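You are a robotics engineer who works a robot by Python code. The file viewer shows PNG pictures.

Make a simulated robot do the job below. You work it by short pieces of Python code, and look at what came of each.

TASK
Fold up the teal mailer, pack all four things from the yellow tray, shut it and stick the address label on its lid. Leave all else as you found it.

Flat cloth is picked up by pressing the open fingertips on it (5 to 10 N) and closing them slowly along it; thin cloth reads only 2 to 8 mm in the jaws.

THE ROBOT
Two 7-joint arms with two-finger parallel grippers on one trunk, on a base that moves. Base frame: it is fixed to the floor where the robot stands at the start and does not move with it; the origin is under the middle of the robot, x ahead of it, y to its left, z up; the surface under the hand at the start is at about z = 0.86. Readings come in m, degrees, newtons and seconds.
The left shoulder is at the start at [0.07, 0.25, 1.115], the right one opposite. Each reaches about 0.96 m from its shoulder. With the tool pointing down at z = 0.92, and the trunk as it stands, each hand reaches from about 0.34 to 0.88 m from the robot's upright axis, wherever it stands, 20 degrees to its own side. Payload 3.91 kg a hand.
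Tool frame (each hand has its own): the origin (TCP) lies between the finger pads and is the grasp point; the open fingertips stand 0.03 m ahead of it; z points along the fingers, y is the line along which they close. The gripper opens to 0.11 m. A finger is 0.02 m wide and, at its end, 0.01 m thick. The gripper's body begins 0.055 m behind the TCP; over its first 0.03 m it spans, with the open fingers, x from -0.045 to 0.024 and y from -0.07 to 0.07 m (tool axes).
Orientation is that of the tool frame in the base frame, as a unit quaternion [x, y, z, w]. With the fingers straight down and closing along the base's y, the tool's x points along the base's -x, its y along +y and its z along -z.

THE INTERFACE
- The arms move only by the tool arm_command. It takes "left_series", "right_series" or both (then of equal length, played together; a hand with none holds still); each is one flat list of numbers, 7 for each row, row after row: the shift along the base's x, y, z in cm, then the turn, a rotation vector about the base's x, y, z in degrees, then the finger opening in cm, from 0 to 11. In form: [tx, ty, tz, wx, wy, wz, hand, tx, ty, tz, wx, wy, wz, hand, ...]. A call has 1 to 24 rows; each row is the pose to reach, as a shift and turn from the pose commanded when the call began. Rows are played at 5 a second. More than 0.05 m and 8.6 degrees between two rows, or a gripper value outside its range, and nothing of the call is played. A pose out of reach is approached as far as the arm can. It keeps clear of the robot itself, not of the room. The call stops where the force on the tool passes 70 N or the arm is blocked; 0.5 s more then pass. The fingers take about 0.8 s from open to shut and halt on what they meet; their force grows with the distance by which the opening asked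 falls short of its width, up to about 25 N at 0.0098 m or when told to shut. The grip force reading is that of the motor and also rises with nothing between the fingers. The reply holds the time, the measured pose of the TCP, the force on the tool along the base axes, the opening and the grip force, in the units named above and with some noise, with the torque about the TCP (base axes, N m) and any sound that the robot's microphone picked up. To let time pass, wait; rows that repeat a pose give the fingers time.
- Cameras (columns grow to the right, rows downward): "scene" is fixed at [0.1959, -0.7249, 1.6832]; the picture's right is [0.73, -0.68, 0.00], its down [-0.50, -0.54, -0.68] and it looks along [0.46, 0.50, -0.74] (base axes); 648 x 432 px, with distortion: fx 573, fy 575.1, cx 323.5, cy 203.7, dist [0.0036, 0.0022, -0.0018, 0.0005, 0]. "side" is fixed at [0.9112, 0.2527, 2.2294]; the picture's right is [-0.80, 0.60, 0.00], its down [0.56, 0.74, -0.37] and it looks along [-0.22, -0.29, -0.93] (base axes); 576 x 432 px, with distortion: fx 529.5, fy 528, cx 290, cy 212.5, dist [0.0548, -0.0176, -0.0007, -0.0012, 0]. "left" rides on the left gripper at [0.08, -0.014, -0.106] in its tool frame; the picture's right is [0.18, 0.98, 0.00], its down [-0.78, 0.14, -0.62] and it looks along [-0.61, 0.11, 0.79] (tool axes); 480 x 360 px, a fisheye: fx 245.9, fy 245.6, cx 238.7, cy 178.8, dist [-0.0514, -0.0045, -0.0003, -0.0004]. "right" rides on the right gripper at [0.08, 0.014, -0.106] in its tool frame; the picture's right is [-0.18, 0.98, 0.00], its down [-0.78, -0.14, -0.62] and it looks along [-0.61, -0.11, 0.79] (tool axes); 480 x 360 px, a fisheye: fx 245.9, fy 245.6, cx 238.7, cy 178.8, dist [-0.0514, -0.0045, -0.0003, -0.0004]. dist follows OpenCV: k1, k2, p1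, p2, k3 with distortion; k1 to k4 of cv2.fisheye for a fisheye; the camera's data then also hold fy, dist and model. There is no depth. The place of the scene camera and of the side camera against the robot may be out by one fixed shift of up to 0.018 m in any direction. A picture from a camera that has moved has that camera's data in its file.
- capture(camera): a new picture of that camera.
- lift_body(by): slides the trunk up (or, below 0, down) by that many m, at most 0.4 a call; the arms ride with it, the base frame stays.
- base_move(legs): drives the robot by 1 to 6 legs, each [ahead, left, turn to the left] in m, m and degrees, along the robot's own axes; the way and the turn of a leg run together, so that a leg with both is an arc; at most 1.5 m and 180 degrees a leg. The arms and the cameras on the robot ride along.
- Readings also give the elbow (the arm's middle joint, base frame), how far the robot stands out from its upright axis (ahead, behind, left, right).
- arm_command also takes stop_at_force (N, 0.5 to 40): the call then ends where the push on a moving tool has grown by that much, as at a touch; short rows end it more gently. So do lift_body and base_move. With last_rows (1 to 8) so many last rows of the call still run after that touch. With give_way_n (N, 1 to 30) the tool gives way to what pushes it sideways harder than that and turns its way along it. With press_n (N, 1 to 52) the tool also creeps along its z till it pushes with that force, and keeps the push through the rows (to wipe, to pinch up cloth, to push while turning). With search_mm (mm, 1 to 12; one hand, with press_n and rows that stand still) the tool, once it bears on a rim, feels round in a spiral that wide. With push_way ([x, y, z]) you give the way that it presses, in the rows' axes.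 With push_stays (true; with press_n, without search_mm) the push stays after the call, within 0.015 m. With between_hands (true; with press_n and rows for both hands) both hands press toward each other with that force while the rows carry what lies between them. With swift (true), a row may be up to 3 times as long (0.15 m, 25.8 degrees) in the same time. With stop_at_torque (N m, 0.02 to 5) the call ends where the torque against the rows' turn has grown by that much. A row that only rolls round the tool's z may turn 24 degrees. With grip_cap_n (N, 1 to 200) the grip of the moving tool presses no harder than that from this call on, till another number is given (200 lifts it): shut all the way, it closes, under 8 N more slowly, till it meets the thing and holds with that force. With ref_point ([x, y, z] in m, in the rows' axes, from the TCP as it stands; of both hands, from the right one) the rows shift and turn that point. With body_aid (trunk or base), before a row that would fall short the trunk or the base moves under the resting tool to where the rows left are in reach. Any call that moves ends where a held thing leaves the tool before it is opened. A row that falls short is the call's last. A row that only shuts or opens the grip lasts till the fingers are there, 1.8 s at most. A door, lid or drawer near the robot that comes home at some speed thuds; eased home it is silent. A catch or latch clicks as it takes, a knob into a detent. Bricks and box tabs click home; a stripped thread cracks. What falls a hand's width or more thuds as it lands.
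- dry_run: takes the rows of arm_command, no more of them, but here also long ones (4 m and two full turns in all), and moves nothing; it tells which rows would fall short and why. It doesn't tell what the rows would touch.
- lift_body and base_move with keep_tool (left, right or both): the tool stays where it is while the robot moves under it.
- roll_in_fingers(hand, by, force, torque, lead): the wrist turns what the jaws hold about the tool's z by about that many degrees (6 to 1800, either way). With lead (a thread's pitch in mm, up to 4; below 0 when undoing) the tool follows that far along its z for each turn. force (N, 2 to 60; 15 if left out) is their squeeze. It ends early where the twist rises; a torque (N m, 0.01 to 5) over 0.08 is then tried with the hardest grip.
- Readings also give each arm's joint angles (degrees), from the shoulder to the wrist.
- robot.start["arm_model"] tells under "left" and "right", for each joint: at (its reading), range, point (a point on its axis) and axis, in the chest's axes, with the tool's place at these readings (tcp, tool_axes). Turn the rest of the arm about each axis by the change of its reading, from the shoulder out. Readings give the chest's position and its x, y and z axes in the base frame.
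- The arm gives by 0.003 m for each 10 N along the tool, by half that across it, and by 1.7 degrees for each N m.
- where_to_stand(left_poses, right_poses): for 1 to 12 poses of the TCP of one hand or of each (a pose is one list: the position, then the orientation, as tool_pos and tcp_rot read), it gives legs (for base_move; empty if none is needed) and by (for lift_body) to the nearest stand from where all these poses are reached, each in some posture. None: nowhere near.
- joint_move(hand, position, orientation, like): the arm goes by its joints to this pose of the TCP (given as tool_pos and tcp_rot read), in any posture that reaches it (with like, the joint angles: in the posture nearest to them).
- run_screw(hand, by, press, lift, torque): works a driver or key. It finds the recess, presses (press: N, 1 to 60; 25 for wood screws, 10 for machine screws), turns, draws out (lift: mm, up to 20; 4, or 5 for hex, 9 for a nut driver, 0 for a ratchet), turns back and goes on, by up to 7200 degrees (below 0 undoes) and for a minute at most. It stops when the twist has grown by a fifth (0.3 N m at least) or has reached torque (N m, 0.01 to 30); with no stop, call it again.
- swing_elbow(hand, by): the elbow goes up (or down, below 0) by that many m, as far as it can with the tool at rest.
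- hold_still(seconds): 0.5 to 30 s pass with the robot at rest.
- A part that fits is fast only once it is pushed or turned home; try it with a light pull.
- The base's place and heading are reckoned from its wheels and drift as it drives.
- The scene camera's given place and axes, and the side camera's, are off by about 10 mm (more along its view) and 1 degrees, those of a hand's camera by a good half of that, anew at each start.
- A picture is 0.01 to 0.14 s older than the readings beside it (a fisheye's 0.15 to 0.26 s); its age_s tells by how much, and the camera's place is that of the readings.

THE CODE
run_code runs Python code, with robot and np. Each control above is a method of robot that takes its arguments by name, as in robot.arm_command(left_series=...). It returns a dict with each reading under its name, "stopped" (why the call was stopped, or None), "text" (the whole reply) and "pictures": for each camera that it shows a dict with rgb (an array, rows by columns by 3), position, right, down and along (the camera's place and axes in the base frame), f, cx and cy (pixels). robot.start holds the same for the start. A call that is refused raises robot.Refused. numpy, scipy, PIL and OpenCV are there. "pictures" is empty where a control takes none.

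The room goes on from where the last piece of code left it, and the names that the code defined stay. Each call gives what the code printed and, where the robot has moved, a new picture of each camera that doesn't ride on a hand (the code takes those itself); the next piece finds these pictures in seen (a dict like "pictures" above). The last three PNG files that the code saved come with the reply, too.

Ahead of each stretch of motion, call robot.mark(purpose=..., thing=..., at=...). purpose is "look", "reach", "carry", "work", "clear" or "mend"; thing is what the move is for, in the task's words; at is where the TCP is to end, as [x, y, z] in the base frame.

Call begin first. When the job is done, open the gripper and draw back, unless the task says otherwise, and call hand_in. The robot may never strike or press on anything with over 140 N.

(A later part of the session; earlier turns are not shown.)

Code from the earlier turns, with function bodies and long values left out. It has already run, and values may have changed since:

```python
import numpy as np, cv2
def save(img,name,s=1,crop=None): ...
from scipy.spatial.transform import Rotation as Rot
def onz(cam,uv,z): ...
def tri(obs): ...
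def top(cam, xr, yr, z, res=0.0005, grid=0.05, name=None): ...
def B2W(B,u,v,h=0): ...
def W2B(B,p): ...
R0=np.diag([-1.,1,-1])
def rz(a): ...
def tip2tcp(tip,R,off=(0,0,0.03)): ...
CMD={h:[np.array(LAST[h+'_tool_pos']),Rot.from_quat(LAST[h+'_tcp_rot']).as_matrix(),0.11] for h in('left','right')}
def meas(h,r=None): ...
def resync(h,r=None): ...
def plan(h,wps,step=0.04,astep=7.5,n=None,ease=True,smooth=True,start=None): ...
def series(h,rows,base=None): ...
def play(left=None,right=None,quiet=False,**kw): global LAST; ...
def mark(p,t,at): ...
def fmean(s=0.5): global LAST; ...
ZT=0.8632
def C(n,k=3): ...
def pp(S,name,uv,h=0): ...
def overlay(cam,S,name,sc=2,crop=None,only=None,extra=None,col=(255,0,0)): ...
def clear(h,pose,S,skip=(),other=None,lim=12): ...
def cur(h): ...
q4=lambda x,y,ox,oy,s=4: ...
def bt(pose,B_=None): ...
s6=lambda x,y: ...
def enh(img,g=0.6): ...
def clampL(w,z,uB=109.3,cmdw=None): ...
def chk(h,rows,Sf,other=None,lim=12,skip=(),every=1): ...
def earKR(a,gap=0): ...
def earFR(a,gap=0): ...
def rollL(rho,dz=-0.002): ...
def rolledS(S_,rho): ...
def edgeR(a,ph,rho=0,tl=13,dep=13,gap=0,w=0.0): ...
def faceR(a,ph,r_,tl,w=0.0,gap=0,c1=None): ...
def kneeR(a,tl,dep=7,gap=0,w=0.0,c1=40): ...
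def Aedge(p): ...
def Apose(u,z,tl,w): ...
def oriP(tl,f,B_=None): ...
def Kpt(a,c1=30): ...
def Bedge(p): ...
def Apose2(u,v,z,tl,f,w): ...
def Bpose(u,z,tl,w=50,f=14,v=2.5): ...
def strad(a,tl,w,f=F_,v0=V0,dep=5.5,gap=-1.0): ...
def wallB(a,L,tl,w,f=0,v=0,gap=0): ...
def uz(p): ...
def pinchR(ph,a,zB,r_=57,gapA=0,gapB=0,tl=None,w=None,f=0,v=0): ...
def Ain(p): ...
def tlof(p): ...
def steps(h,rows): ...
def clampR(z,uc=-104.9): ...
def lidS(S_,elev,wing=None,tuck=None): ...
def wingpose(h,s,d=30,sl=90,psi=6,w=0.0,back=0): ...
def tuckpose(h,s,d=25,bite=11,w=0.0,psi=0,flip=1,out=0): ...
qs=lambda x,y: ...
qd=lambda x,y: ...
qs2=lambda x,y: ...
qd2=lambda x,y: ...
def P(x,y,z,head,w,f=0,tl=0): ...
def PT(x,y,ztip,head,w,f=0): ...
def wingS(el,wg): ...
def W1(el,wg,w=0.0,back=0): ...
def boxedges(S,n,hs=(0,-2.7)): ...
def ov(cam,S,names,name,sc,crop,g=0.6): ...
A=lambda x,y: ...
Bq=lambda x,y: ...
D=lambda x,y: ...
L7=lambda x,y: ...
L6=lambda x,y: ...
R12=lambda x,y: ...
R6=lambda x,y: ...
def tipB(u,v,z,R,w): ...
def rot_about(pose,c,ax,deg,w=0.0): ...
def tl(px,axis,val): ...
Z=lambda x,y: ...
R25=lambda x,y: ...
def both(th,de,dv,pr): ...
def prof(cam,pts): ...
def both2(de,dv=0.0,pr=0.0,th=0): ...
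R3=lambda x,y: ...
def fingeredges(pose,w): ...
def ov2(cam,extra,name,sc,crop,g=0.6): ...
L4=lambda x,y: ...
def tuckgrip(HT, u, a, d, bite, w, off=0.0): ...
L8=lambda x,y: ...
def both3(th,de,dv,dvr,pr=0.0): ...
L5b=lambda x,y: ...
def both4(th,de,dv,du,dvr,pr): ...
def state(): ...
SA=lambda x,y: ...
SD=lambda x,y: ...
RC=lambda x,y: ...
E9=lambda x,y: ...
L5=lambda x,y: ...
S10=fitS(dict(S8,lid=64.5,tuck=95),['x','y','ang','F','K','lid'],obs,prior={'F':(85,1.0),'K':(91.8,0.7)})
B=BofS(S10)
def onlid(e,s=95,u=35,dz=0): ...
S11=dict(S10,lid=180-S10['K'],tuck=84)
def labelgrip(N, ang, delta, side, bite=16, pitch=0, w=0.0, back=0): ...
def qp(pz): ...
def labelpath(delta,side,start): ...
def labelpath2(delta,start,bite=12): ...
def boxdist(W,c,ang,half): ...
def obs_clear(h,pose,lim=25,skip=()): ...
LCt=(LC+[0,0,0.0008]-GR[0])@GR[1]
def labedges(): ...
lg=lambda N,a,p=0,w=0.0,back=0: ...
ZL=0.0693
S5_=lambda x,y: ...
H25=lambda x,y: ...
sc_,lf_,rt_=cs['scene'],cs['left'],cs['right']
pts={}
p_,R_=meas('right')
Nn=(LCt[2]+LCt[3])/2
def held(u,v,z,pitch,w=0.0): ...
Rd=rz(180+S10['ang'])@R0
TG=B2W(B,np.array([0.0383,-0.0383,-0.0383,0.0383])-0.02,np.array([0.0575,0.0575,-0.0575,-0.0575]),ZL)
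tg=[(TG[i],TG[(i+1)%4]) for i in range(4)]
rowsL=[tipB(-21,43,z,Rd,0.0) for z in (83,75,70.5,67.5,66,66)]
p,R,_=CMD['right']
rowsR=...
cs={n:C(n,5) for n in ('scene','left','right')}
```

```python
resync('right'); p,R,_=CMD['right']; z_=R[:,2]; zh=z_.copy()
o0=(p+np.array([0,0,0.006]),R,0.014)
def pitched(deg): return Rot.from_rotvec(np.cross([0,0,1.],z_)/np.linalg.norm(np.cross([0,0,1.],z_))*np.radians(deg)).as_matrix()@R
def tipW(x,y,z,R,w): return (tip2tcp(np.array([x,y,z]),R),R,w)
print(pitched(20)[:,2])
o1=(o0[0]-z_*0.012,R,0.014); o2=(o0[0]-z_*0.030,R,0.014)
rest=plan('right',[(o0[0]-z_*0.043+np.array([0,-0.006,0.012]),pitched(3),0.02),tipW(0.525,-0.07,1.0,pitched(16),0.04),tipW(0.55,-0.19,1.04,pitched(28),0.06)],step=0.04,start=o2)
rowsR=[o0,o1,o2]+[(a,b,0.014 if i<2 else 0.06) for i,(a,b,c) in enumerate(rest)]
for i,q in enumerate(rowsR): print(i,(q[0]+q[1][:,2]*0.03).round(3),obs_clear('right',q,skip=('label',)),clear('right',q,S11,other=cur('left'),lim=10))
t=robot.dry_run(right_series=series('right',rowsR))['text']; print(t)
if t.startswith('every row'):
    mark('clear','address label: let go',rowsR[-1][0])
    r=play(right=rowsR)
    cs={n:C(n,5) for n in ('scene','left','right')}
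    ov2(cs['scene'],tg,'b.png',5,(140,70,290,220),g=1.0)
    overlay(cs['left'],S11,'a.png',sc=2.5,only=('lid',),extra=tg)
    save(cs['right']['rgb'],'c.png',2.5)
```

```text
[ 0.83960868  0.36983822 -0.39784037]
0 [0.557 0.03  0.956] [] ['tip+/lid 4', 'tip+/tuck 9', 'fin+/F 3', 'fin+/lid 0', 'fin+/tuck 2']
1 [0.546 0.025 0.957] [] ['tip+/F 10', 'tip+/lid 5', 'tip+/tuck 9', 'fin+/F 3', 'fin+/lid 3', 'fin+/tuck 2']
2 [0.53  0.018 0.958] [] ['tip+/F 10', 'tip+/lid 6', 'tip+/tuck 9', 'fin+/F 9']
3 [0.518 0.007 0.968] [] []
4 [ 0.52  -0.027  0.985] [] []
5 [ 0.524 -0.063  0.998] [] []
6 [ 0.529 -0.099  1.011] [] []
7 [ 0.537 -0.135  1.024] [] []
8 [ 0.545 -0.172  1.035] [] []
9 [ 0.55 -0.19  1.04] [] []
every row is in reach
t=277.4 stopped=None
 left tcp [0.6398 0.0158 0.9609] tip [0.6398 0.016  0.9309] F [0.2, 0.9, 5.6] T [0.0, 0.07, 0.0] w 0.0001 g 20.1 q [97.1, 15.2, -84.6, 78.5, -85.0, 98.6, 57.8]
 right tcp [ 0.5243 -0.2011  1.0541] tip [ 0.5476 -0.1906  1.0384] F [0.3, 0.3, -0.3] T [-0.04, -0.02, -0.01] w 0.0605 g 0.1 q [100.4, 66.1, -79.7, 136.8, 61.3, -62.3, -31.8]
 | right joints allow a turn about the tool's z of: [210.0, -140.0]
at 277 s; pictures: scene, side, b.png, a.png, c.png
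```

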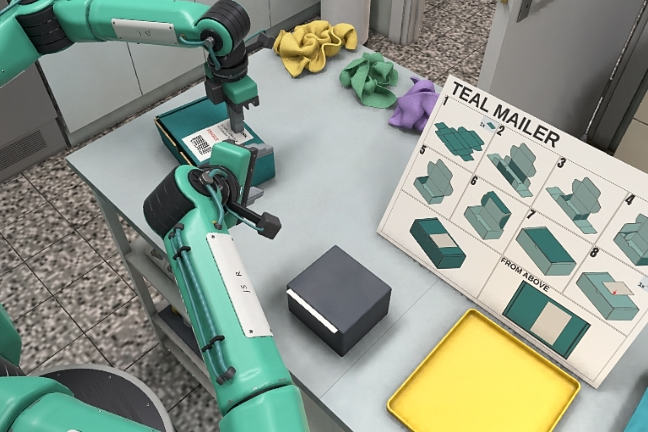

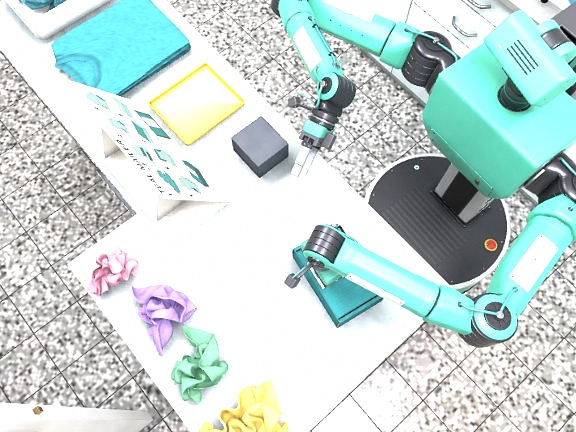

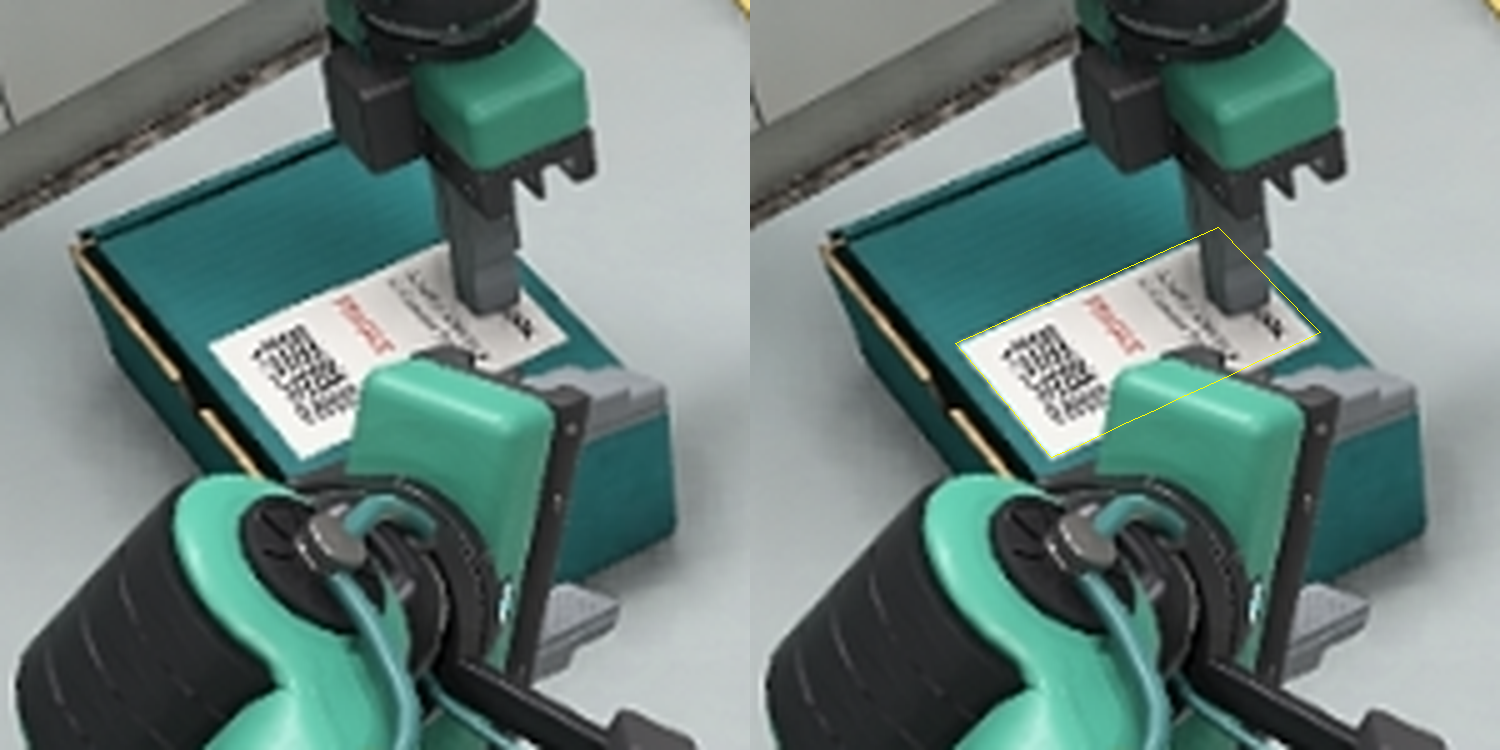

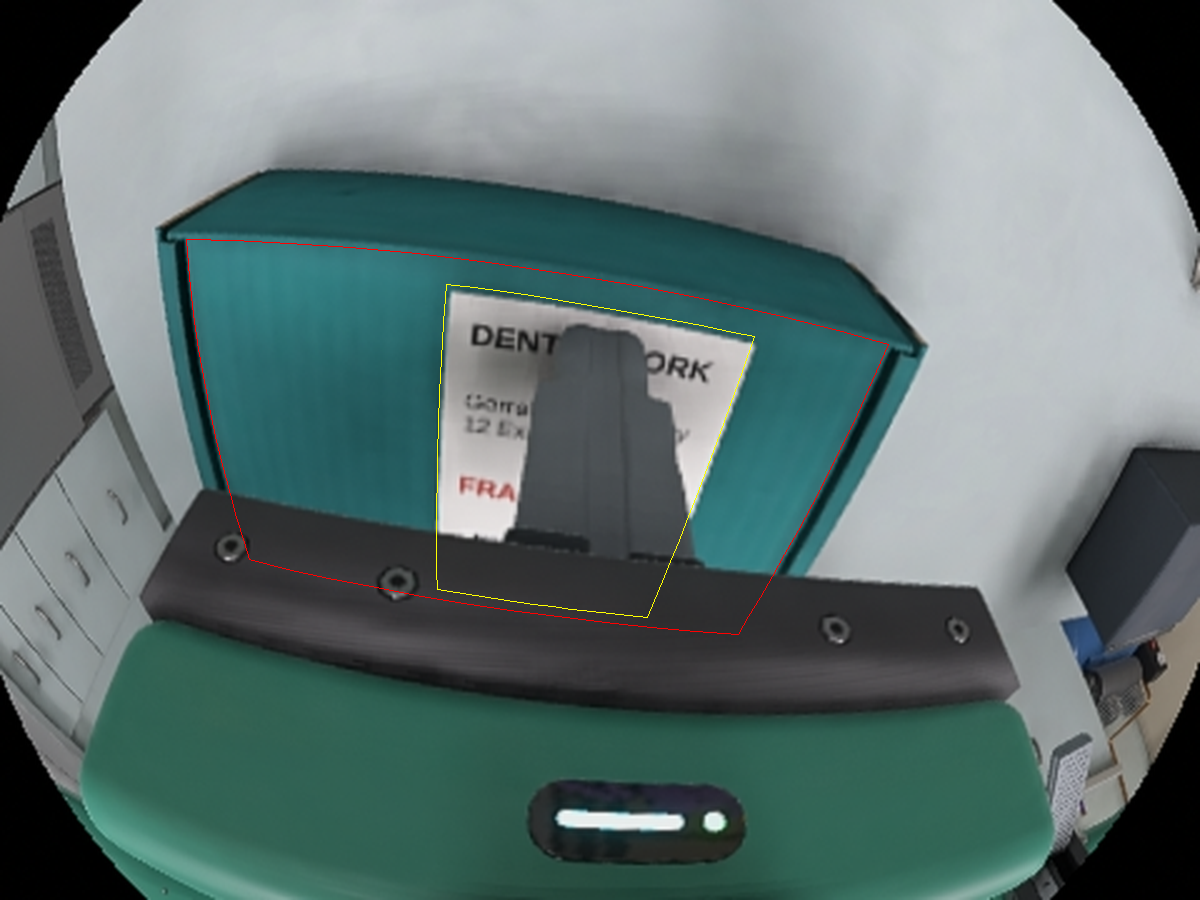

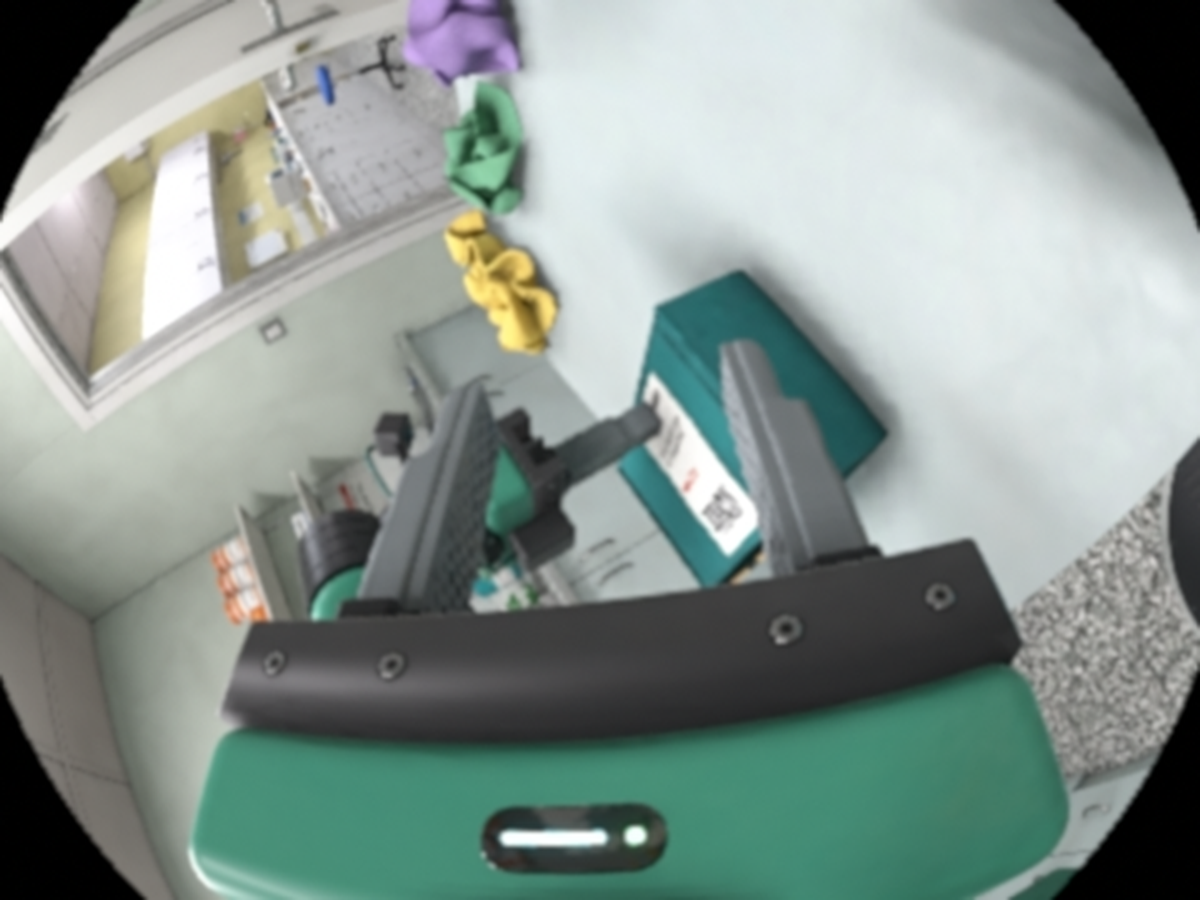

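```python
p,R,_=CMD['left']; print(bt((p,R,0)))
rows=[tipB(-21,43,64.3,Rd,0.0),tipB(-21,43,64.3,Rd,0.0),tipB(-21,40,73,Rd,0.0),tipB(-21,18,77,Rd,0.0),tipB(-21,0,74,Rd,0.0),tipB(-21,-1.5,69.5,Rd,0.0)]
mark('work','address label: press it on the lid',tipB(-21,-1.5,66,Rd,0)[0])
r=play(left=rows)
r=play(left=[tuple(CMD['left'])]*4,press_n=10)
print(bt(cur('left')),(W2B(B,meas('left')[0])*1000).round(1))
cs={n:C(n,4) for n in ('scene','left','right')}
ov2(cs['scene'],tg,'b.png',5,(140,70,290,220),g=1.0)
```

```text
[-21.  43.  66.]
t=279.0 stopped=None
 left tcp [0.5951 0.0199 0.962 ] tip [0.5951 0.0201 0.932 ] F [-0.4, 0.1, 0.4] T [0.0, -0.02, -0.01] w 0.0001 g 20.0 q [97.2, 18.7, -83.8, 88.7, -83.7, 98.8, 64.7]
 right tcp [ 0.5245 -0.2023  1.0523] tip [ 0.5478 -0.1918  1.0366] F [0.7, -0.5, 0.2] T [0.02, 0.01, 0.01] w 0.0605 g 0.0 q [100.3, 66.2, -79.8, 136.9, 61.1, -62.4, -31.7]
 | left joints allow a turn about the tool's z of: [230.0, -110.0]
t=280.1 stopped=None
 left tcp [0.596  0.0209 0.9595] tip [0.5962 0.0211 0.9295] F [-1.4, 1.6, 11.6] T [0.01, -0.11, -0.03] w 0.0001 g 19.8 q [96.9, 18.7, -84.0, 88.8, -84.1, 98.4, 64.7]
 right tcp [ 0.5252 -0.2012  1.0526] tip [ 0.5485 -0.1907  1.0369] F [-0.6, -0.6, -1.1] T [0.0, 0.0, -0.02] w 0.0605 g 0.0 q [100.3, 66.2, -79.8, 136.9, 61.1, -62.3, -31.7]
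 | left joints allow a turn about the tool's z of: [230.0, -110.0]
[-21.  -1.  66.] [-21.5  -1.5  96.3]
at 280 s; pictures: scene, side, b.png
```

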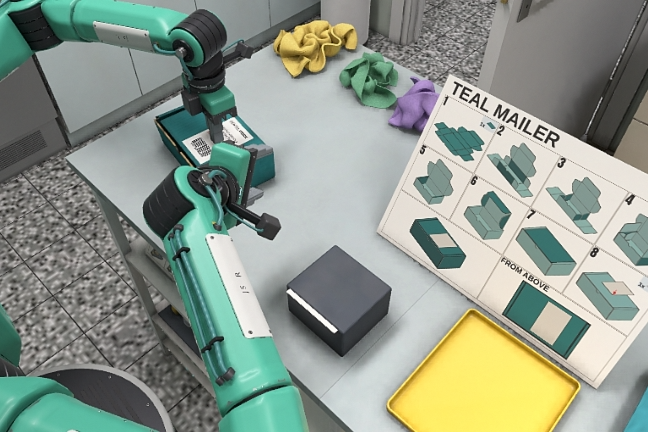

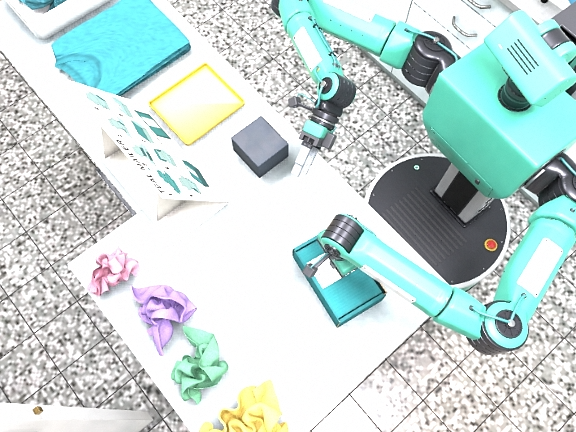

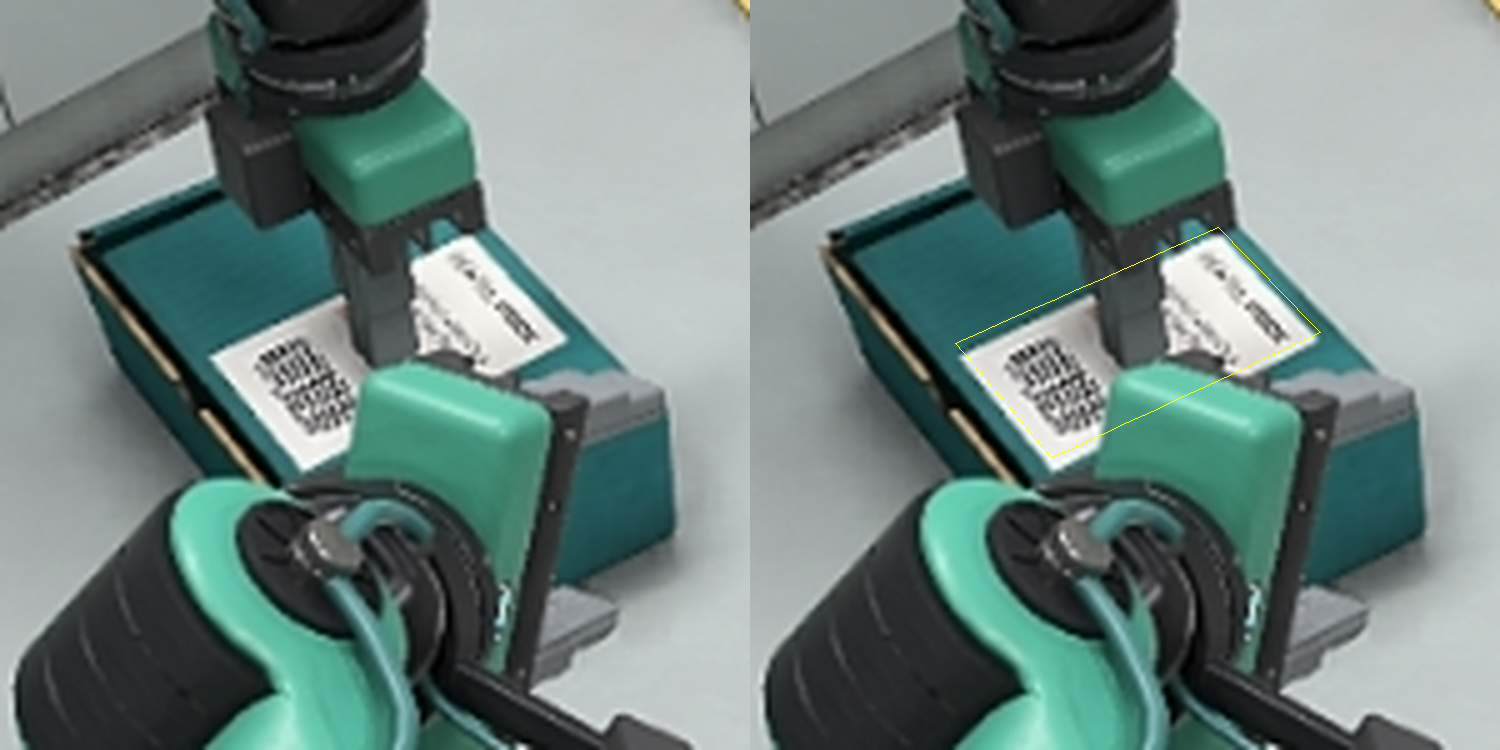

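```python
CMD['left'][0]=CMD['left'][0]-np.array([0,0,0.0037]); CMD['left'][2]=0.0
rows=[tipB(-21,-3,70,Rd,0.0),tipB(-21,-21,74,Rd,0.0),tipB(-21,-39,71,Rd,0.0),tipB(-21,-41,66.5,Rd,0.0)]
mark('work','address label: press it on the lid',tipB(-21,-41,64,Rd,0)[0])
r=play(left=rows)
print(bt(cur('left')))
r=play(left=[tuple(CMD['left'])]*4,press_n=10)
print(bt(cur('left')))
cs={n:C(n,4) for n in ('scene','left','right')}
ov2(cs['scene'],tg,'b.png',5,(140,70,290,220),g=1.0)
overlay(cs['left'],S11,'a.png',sc=2.5,only=('lid',),extra=tg)
```

```text
t=281.2 stopped=None
 left tcp [0.555  0.025  0.9581] tip [0.5549 0.0249 0.9281] F [-0.5, 0.7, 0.1] T [0.01, 0.0, 0.02] w 0.0001 g 19.3 q [96.7, 21.5, -83.1, 97.0, -82.6, 98.2, 70.3]
 right tcp [ 0.5251 -0.2019  1.0525] tip [ 0.5484 -0.1914  1.0368] F [-0.2, -0.6, 0.6] T [-0.02, -0.01, -0.01] w 0.0605 g 0.0 q [100.3, 66.2, -79.8, 136.9, 61.1, -62.4, -31.7]
 | left joints allow a turn about the tool's z of: [240.0, -100.0]
[-22. -43.  65.]
t=282.2 stopped=None
 left tcp [0.5554 0.0248 0.9574] tip [0.5554 0.0247 0.9274] F [-0.9, 1.2, 10.3] T [0.04, -0.11, 0.03] w 0.0001 g 19.6 q [96.6, 21.4, -83.2, 96.9, -82.9, 98.1, 70.3]
 right tcp [ 0.5247 -0.2018  1.0521] tip [ 0.5481 -0.1914  1.0365] F [-0.6, 0.3, 0.1] T [0.02, 0.0, -0.01] w 0.0605 g 0.1 q [100.2, 66.2, -79.8, 136.9, 61.0, -62.3, -31.7]
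 | left joints allow a turn about the tool's z of: [240.0, -100.0]
[-22. -42.  64.]
at 282 s; pictures: scene, side, b.png, a.png
```

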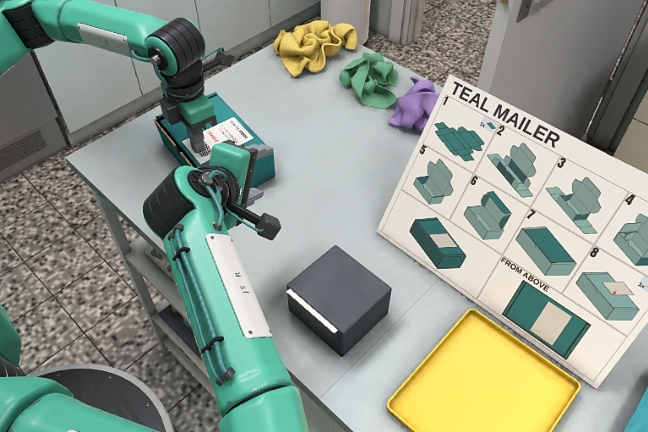

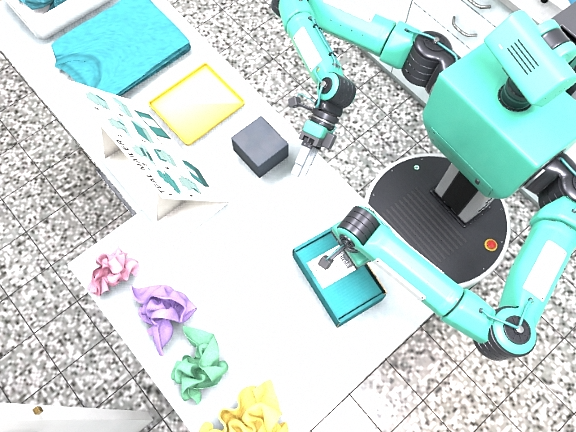

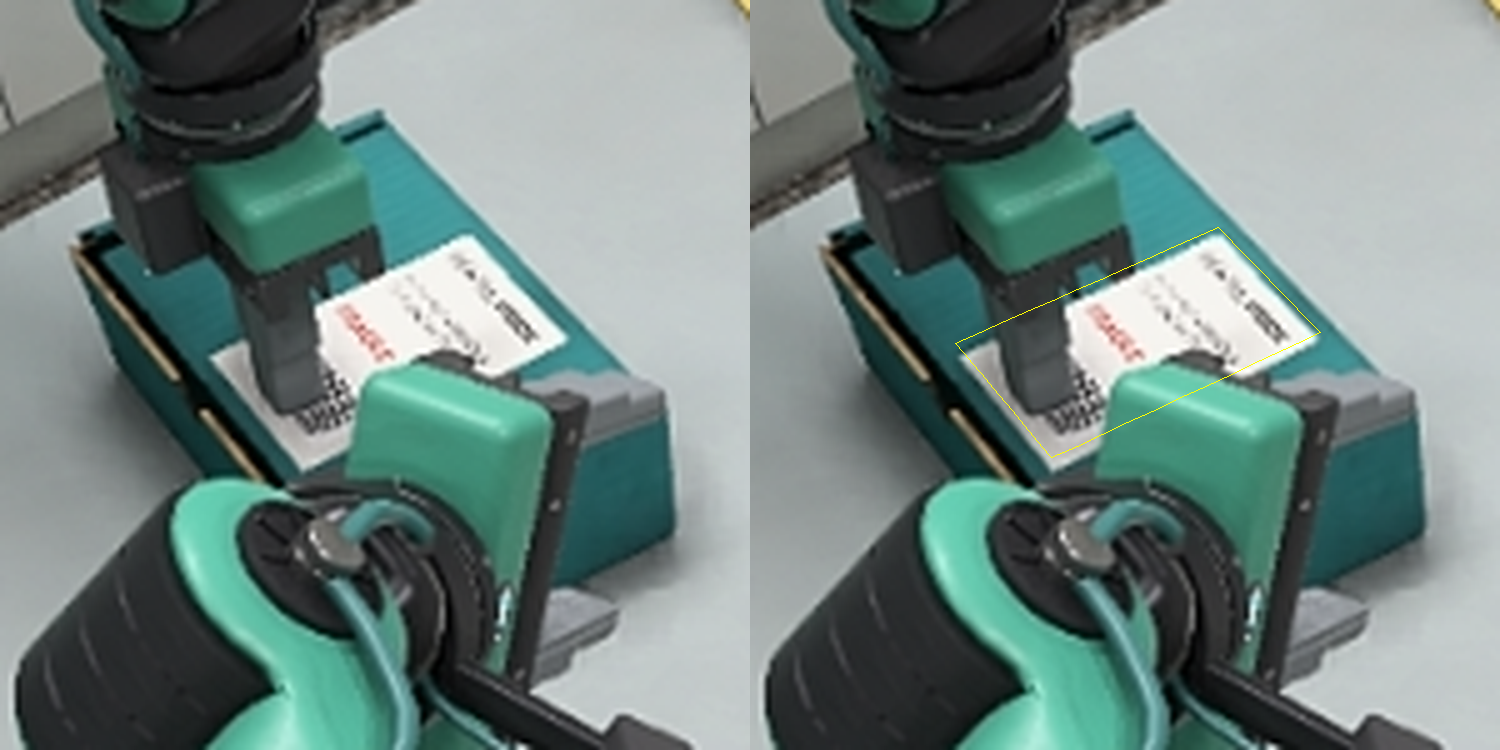

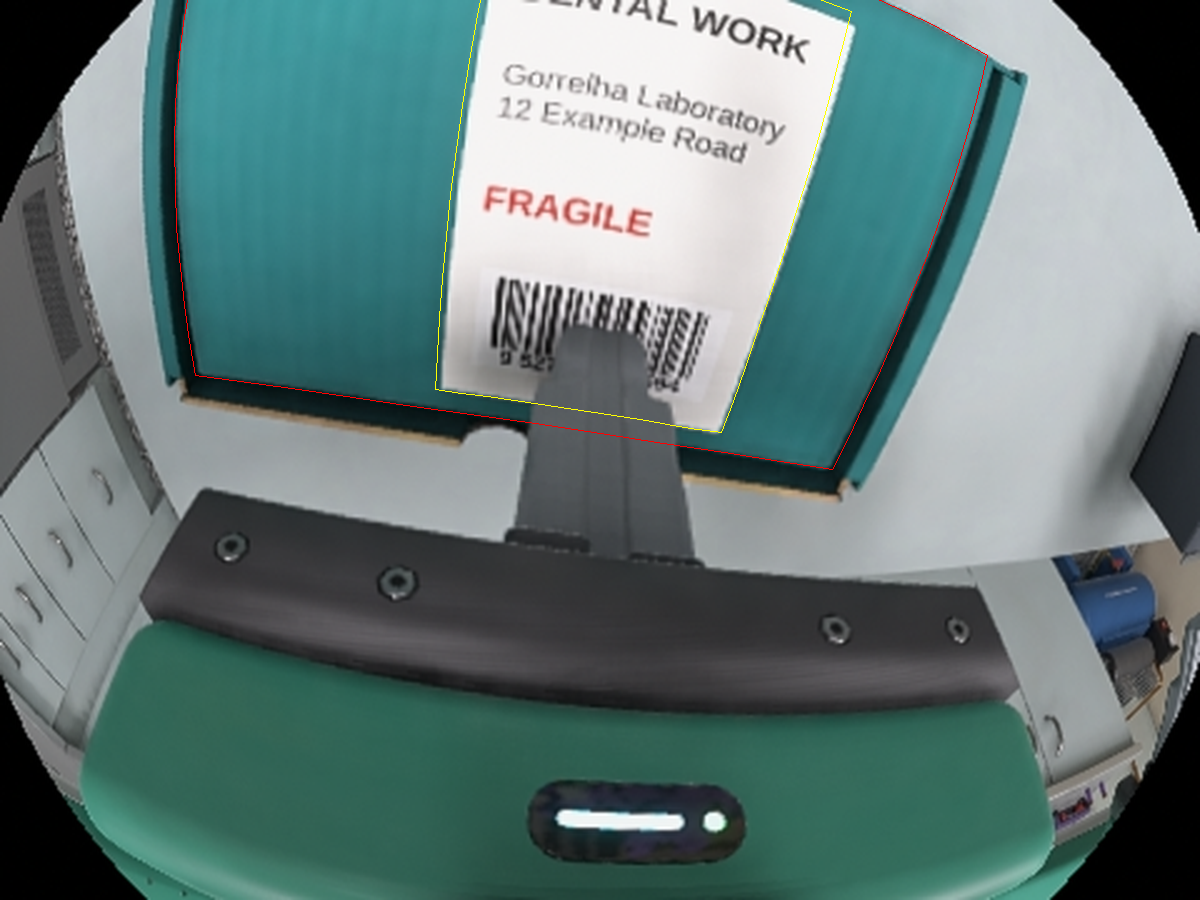

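```python
CMD['left'][0]=CMD['left'][0]-np.array([0,0,0.0033]); CMD['left'][2]=0.0
rows=plan('left',[tipB(-19,-41,95,Rd,0.0),tipB(25,-35,170,Rd,0.06),tipB(110,-25,215,Rd,0.06)],step=0.04)
rows=[(a,b,0.0 if i<2 else 0.06) for i,(a,b,c) in enumerate(rows)]
mark('clear','teal mailer: draw back',rows[-1][0])
r=play(left=rows)
c0={n:C(n,5) for n in ('left','right')}
r=fmean(3.0)
cs={n:C(n,5) for n in ('scene','side','left','right')}
print('change over 3 s',{n:float(np.percentile(np.abs(cs[n]['rgb'].astype(float)-c0[n]['rgb']).max(-1),99.5)) for n in c0})
save(np.hstack([cs['left']['rgb'],cs['right']['rgb']]),'a.png',1.6)
save(enh(cs['side']['rgb'],1.3),'b.png',7,crop=(275,210,400,335))
st=robot.start['pictures']
save(np.vstack([np.hstack([st['scene']['rgb'],cs['scene']['rgb']]),np.hstack([np.pad(st['side']['rgb'],((0,0),(0,72),(0,0))),np.pad(cs['side']['rgb'],((0,0),(0,72),(0,0)))])]),'c.png',1.15)
```

```text
t=284.2 stopped=None
 left tcp [0.5869 0.1544 1.1084] tip [0.5868 0.1543 1.0784] F [-0.1, -0.7, 0.2] T [0.01, -0.02, 0.0] w 0.0600 g 0.2 q [116.6, 32.7, -90.2, 88.2, -67.4, 104.3, 52.4]
 right tcp [ 0.5251 -0.2017  1.0523] tip [ 0.5484 -0.1912  1.0366] F [0.3, 0.1, 0.0] T [0.01, 0.04, 0.0] w 0.0605 g 0.0 q [100.5, 66.2, -79.6, 136.8, 61.5, -62.5, -31.8]
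 | left joints allow a turn about the tool's z of: [220.0, -140.0]
t=287.2 stopped=None
 left tcp [0.5869 0.1544 1.1081] tip [0.5868 0.1543 1.0781] F [0.2, 0.0, 0.2] T [-0.01, -0.01, -0.03] w 0.0600 g 0.1 q [116.6, 32.6, -90.2, 88.2, -67.4, 104.3, 52.4]
 right tcp [ 0.5251 -0.2015  1.0522] tip [ 0.5484 -0.191   1.0365] F [-0.7, 0.8, 0.6] T [0.01, -0.02, 0.0] w 0.0605 g 0.1 q [100.5, 66.2, -79.6, 136.8, 61.5, -62.5, -31.8]
change over 3 s {'left': 30.0, 'right': 11.0}
at 287 s; pictures: scene, side, a.png, b.png, c.png
```

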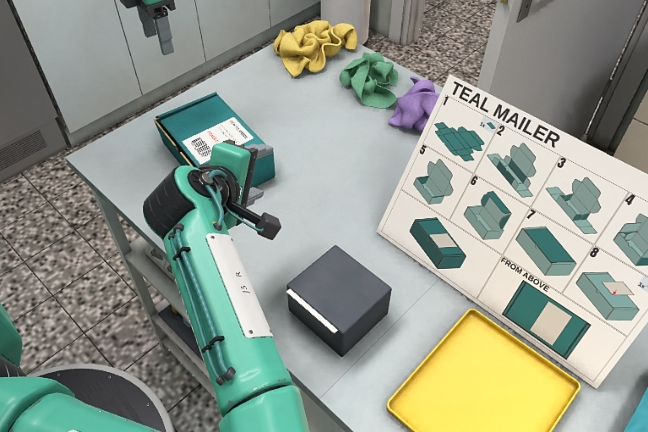

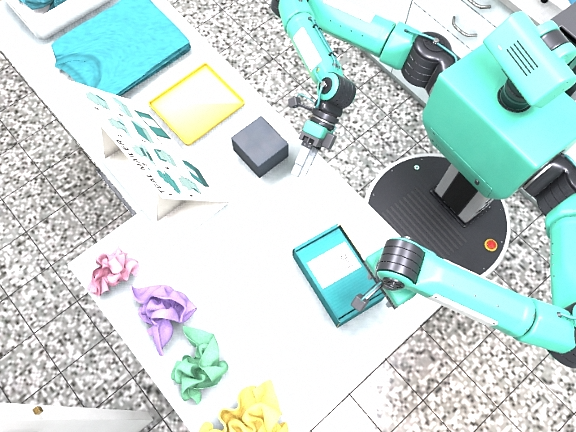

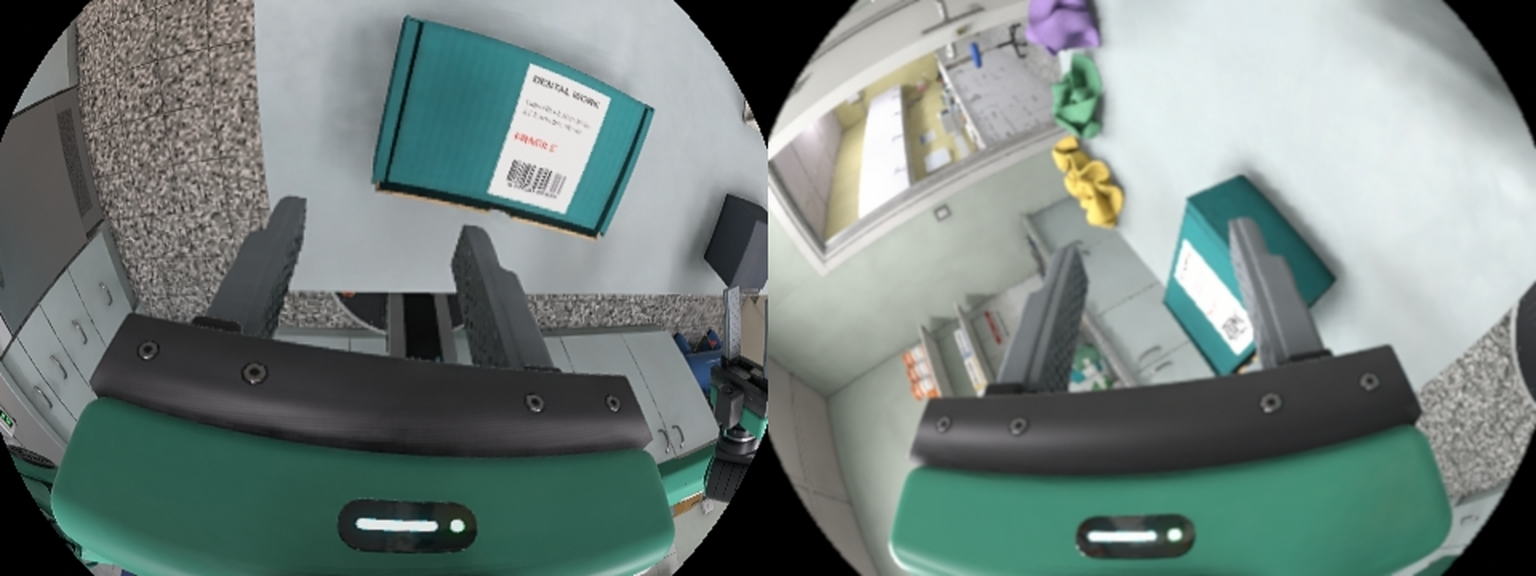

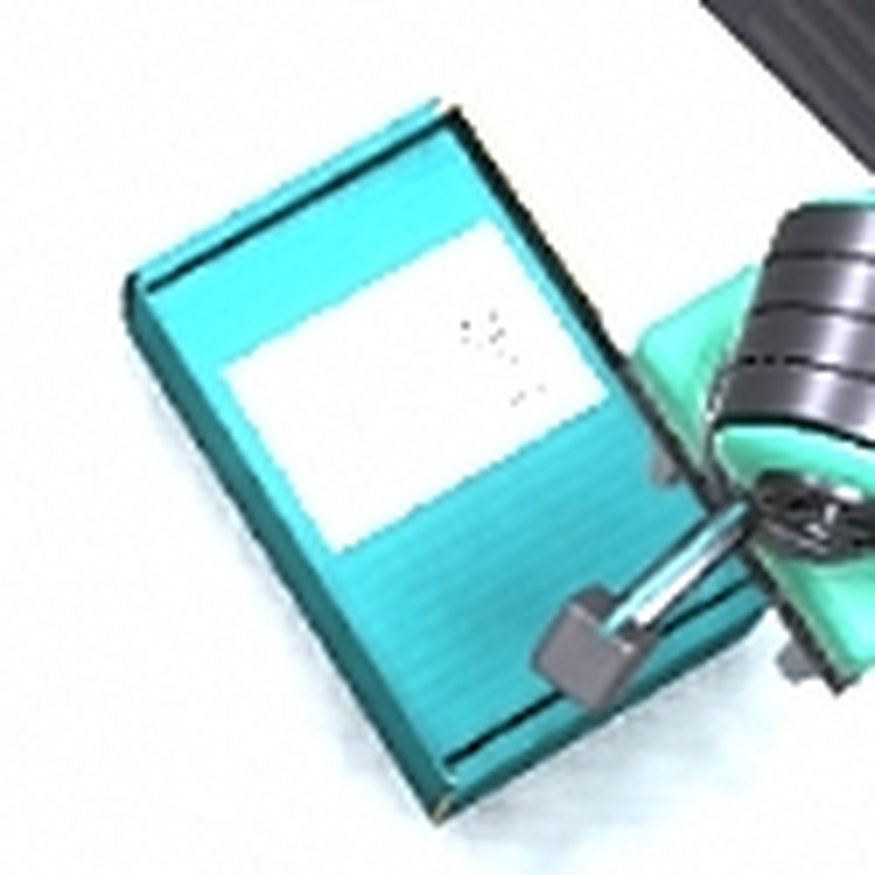

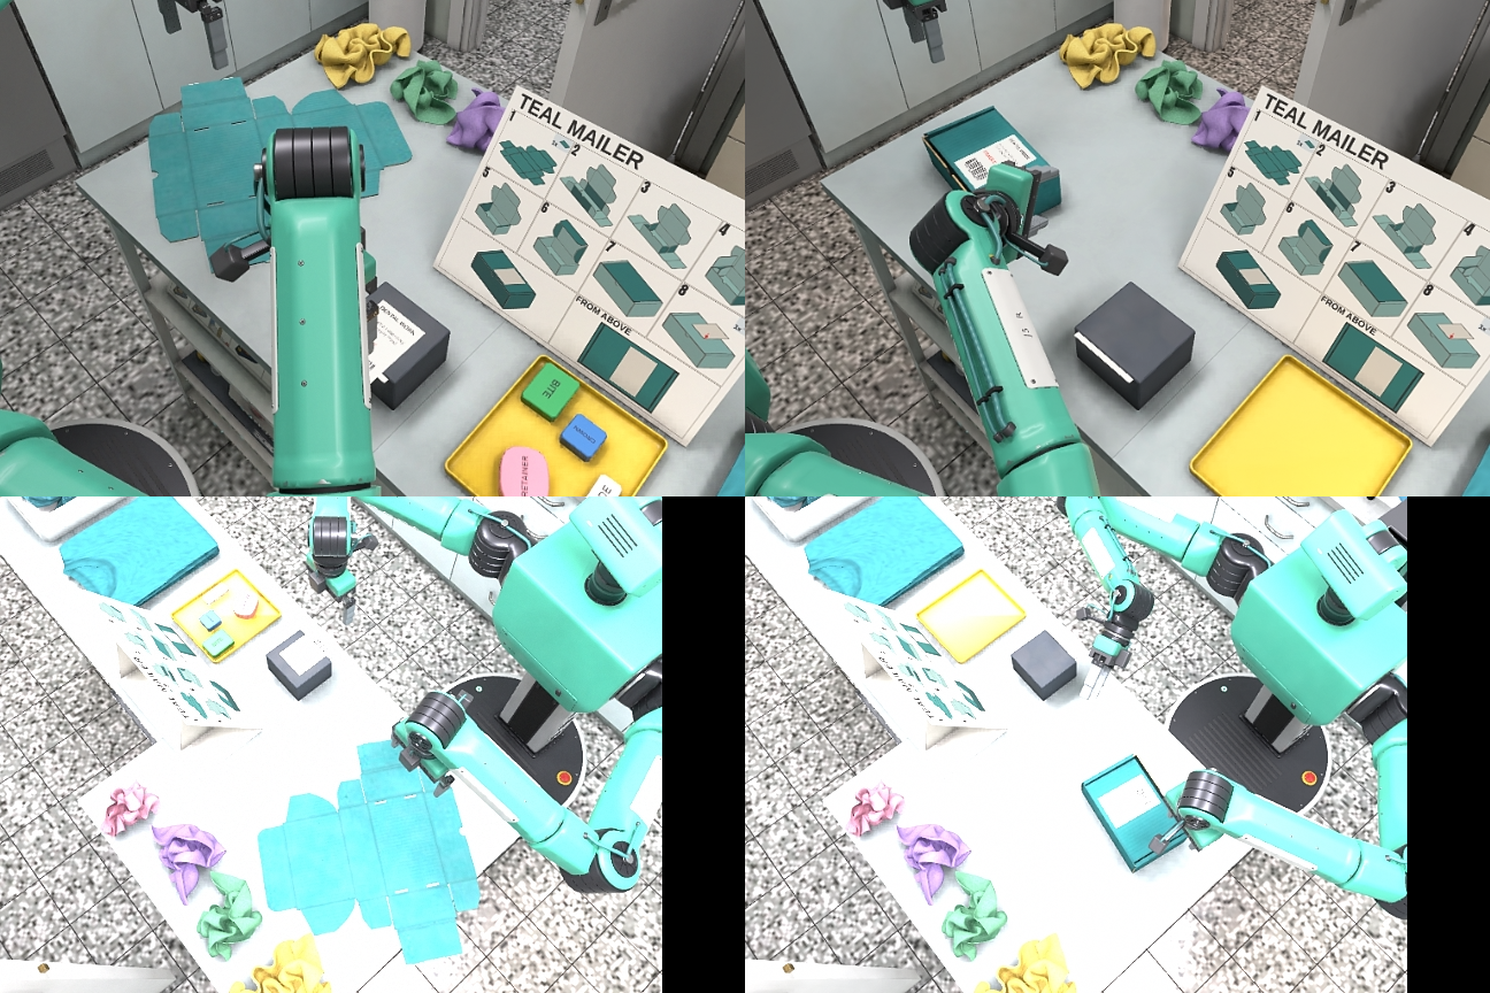

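```python
save(enh(cs['scene']['rgb'],0.7),'a.png',9,crop=(145,85,265,185))
top(cs['left'],(0.50,0.70),(-0.10,0.18),ZT+0.066,res=0.00025,grid=0.05,name='b.png')
S12=dict(S11,lid=S11['lid']+2.4)
TG=np.vstack([pp(S12,'lid',[(u,134.6+s)],h=-1.0) for u,s in ((17,8),(-59.5,8),(-59.5,123),(17,123))]); tg2=[(TG[i],TG[(i+1)%4]) for i in range(4)]
overlay(dict(cs['scene'],rgb=enh(cs['scene']['rgb'],0.7)),S12,'c.png',sc=9,crop=(145,85,265,185),only=('lid',),extra=tg2)
```

```text
at 287 s; pictures: a.png, b.png, c.png
```

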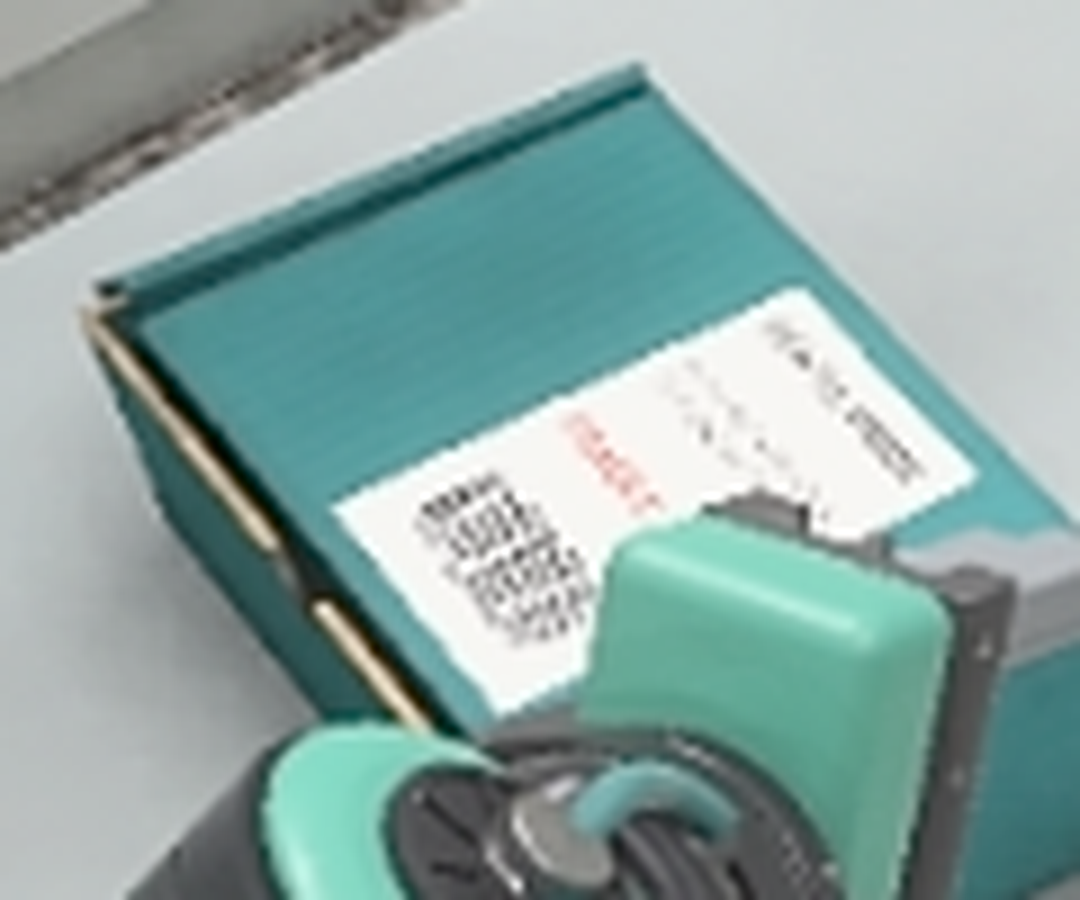

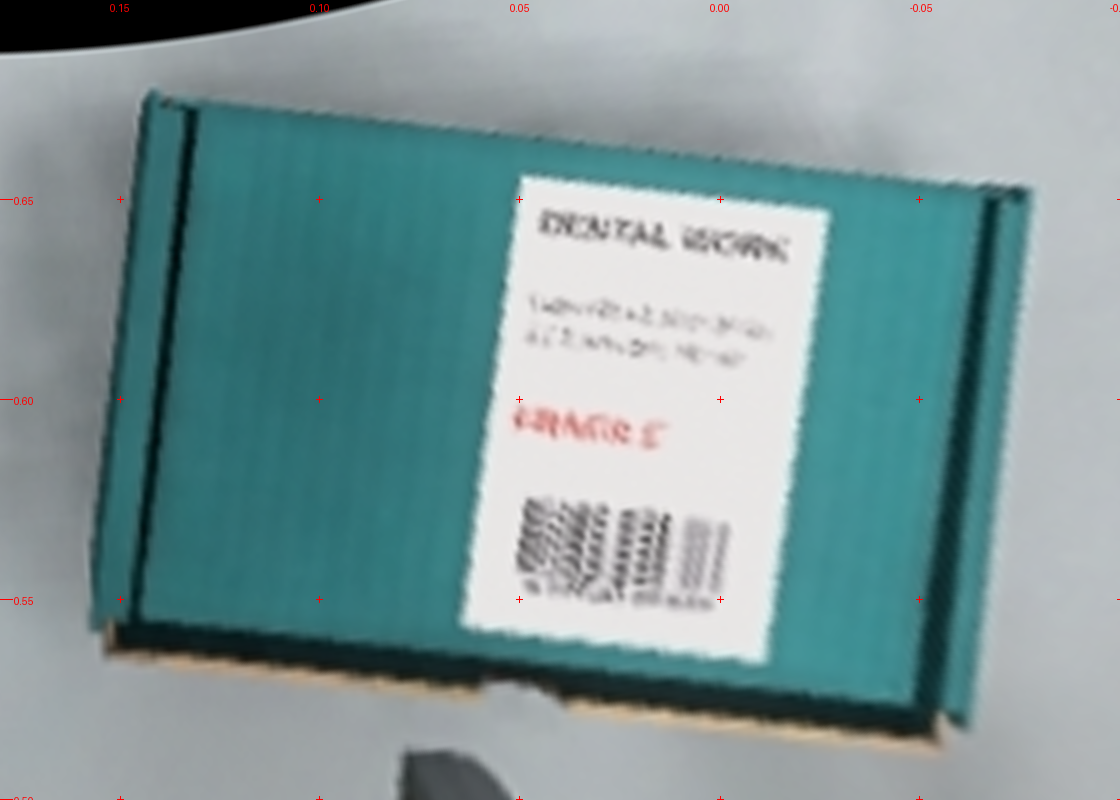

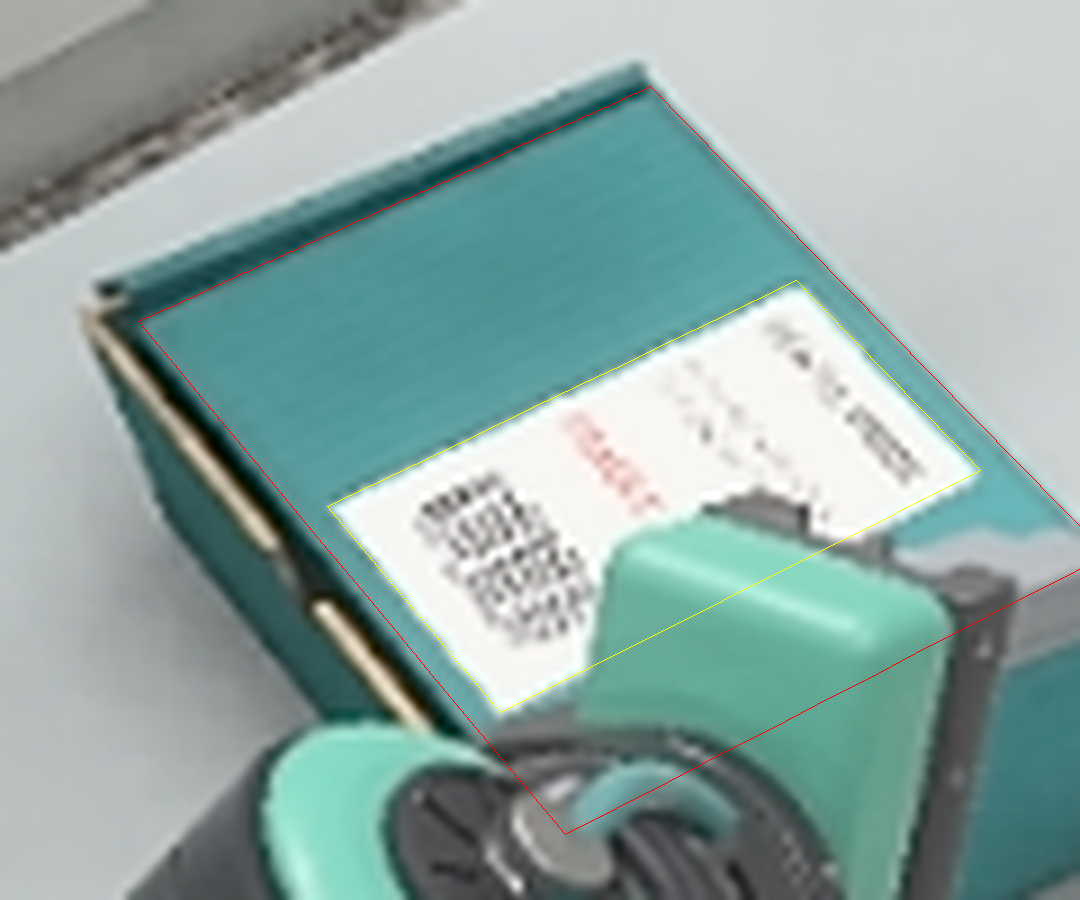

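Request:
hand_in()

```text
Handed in.
```

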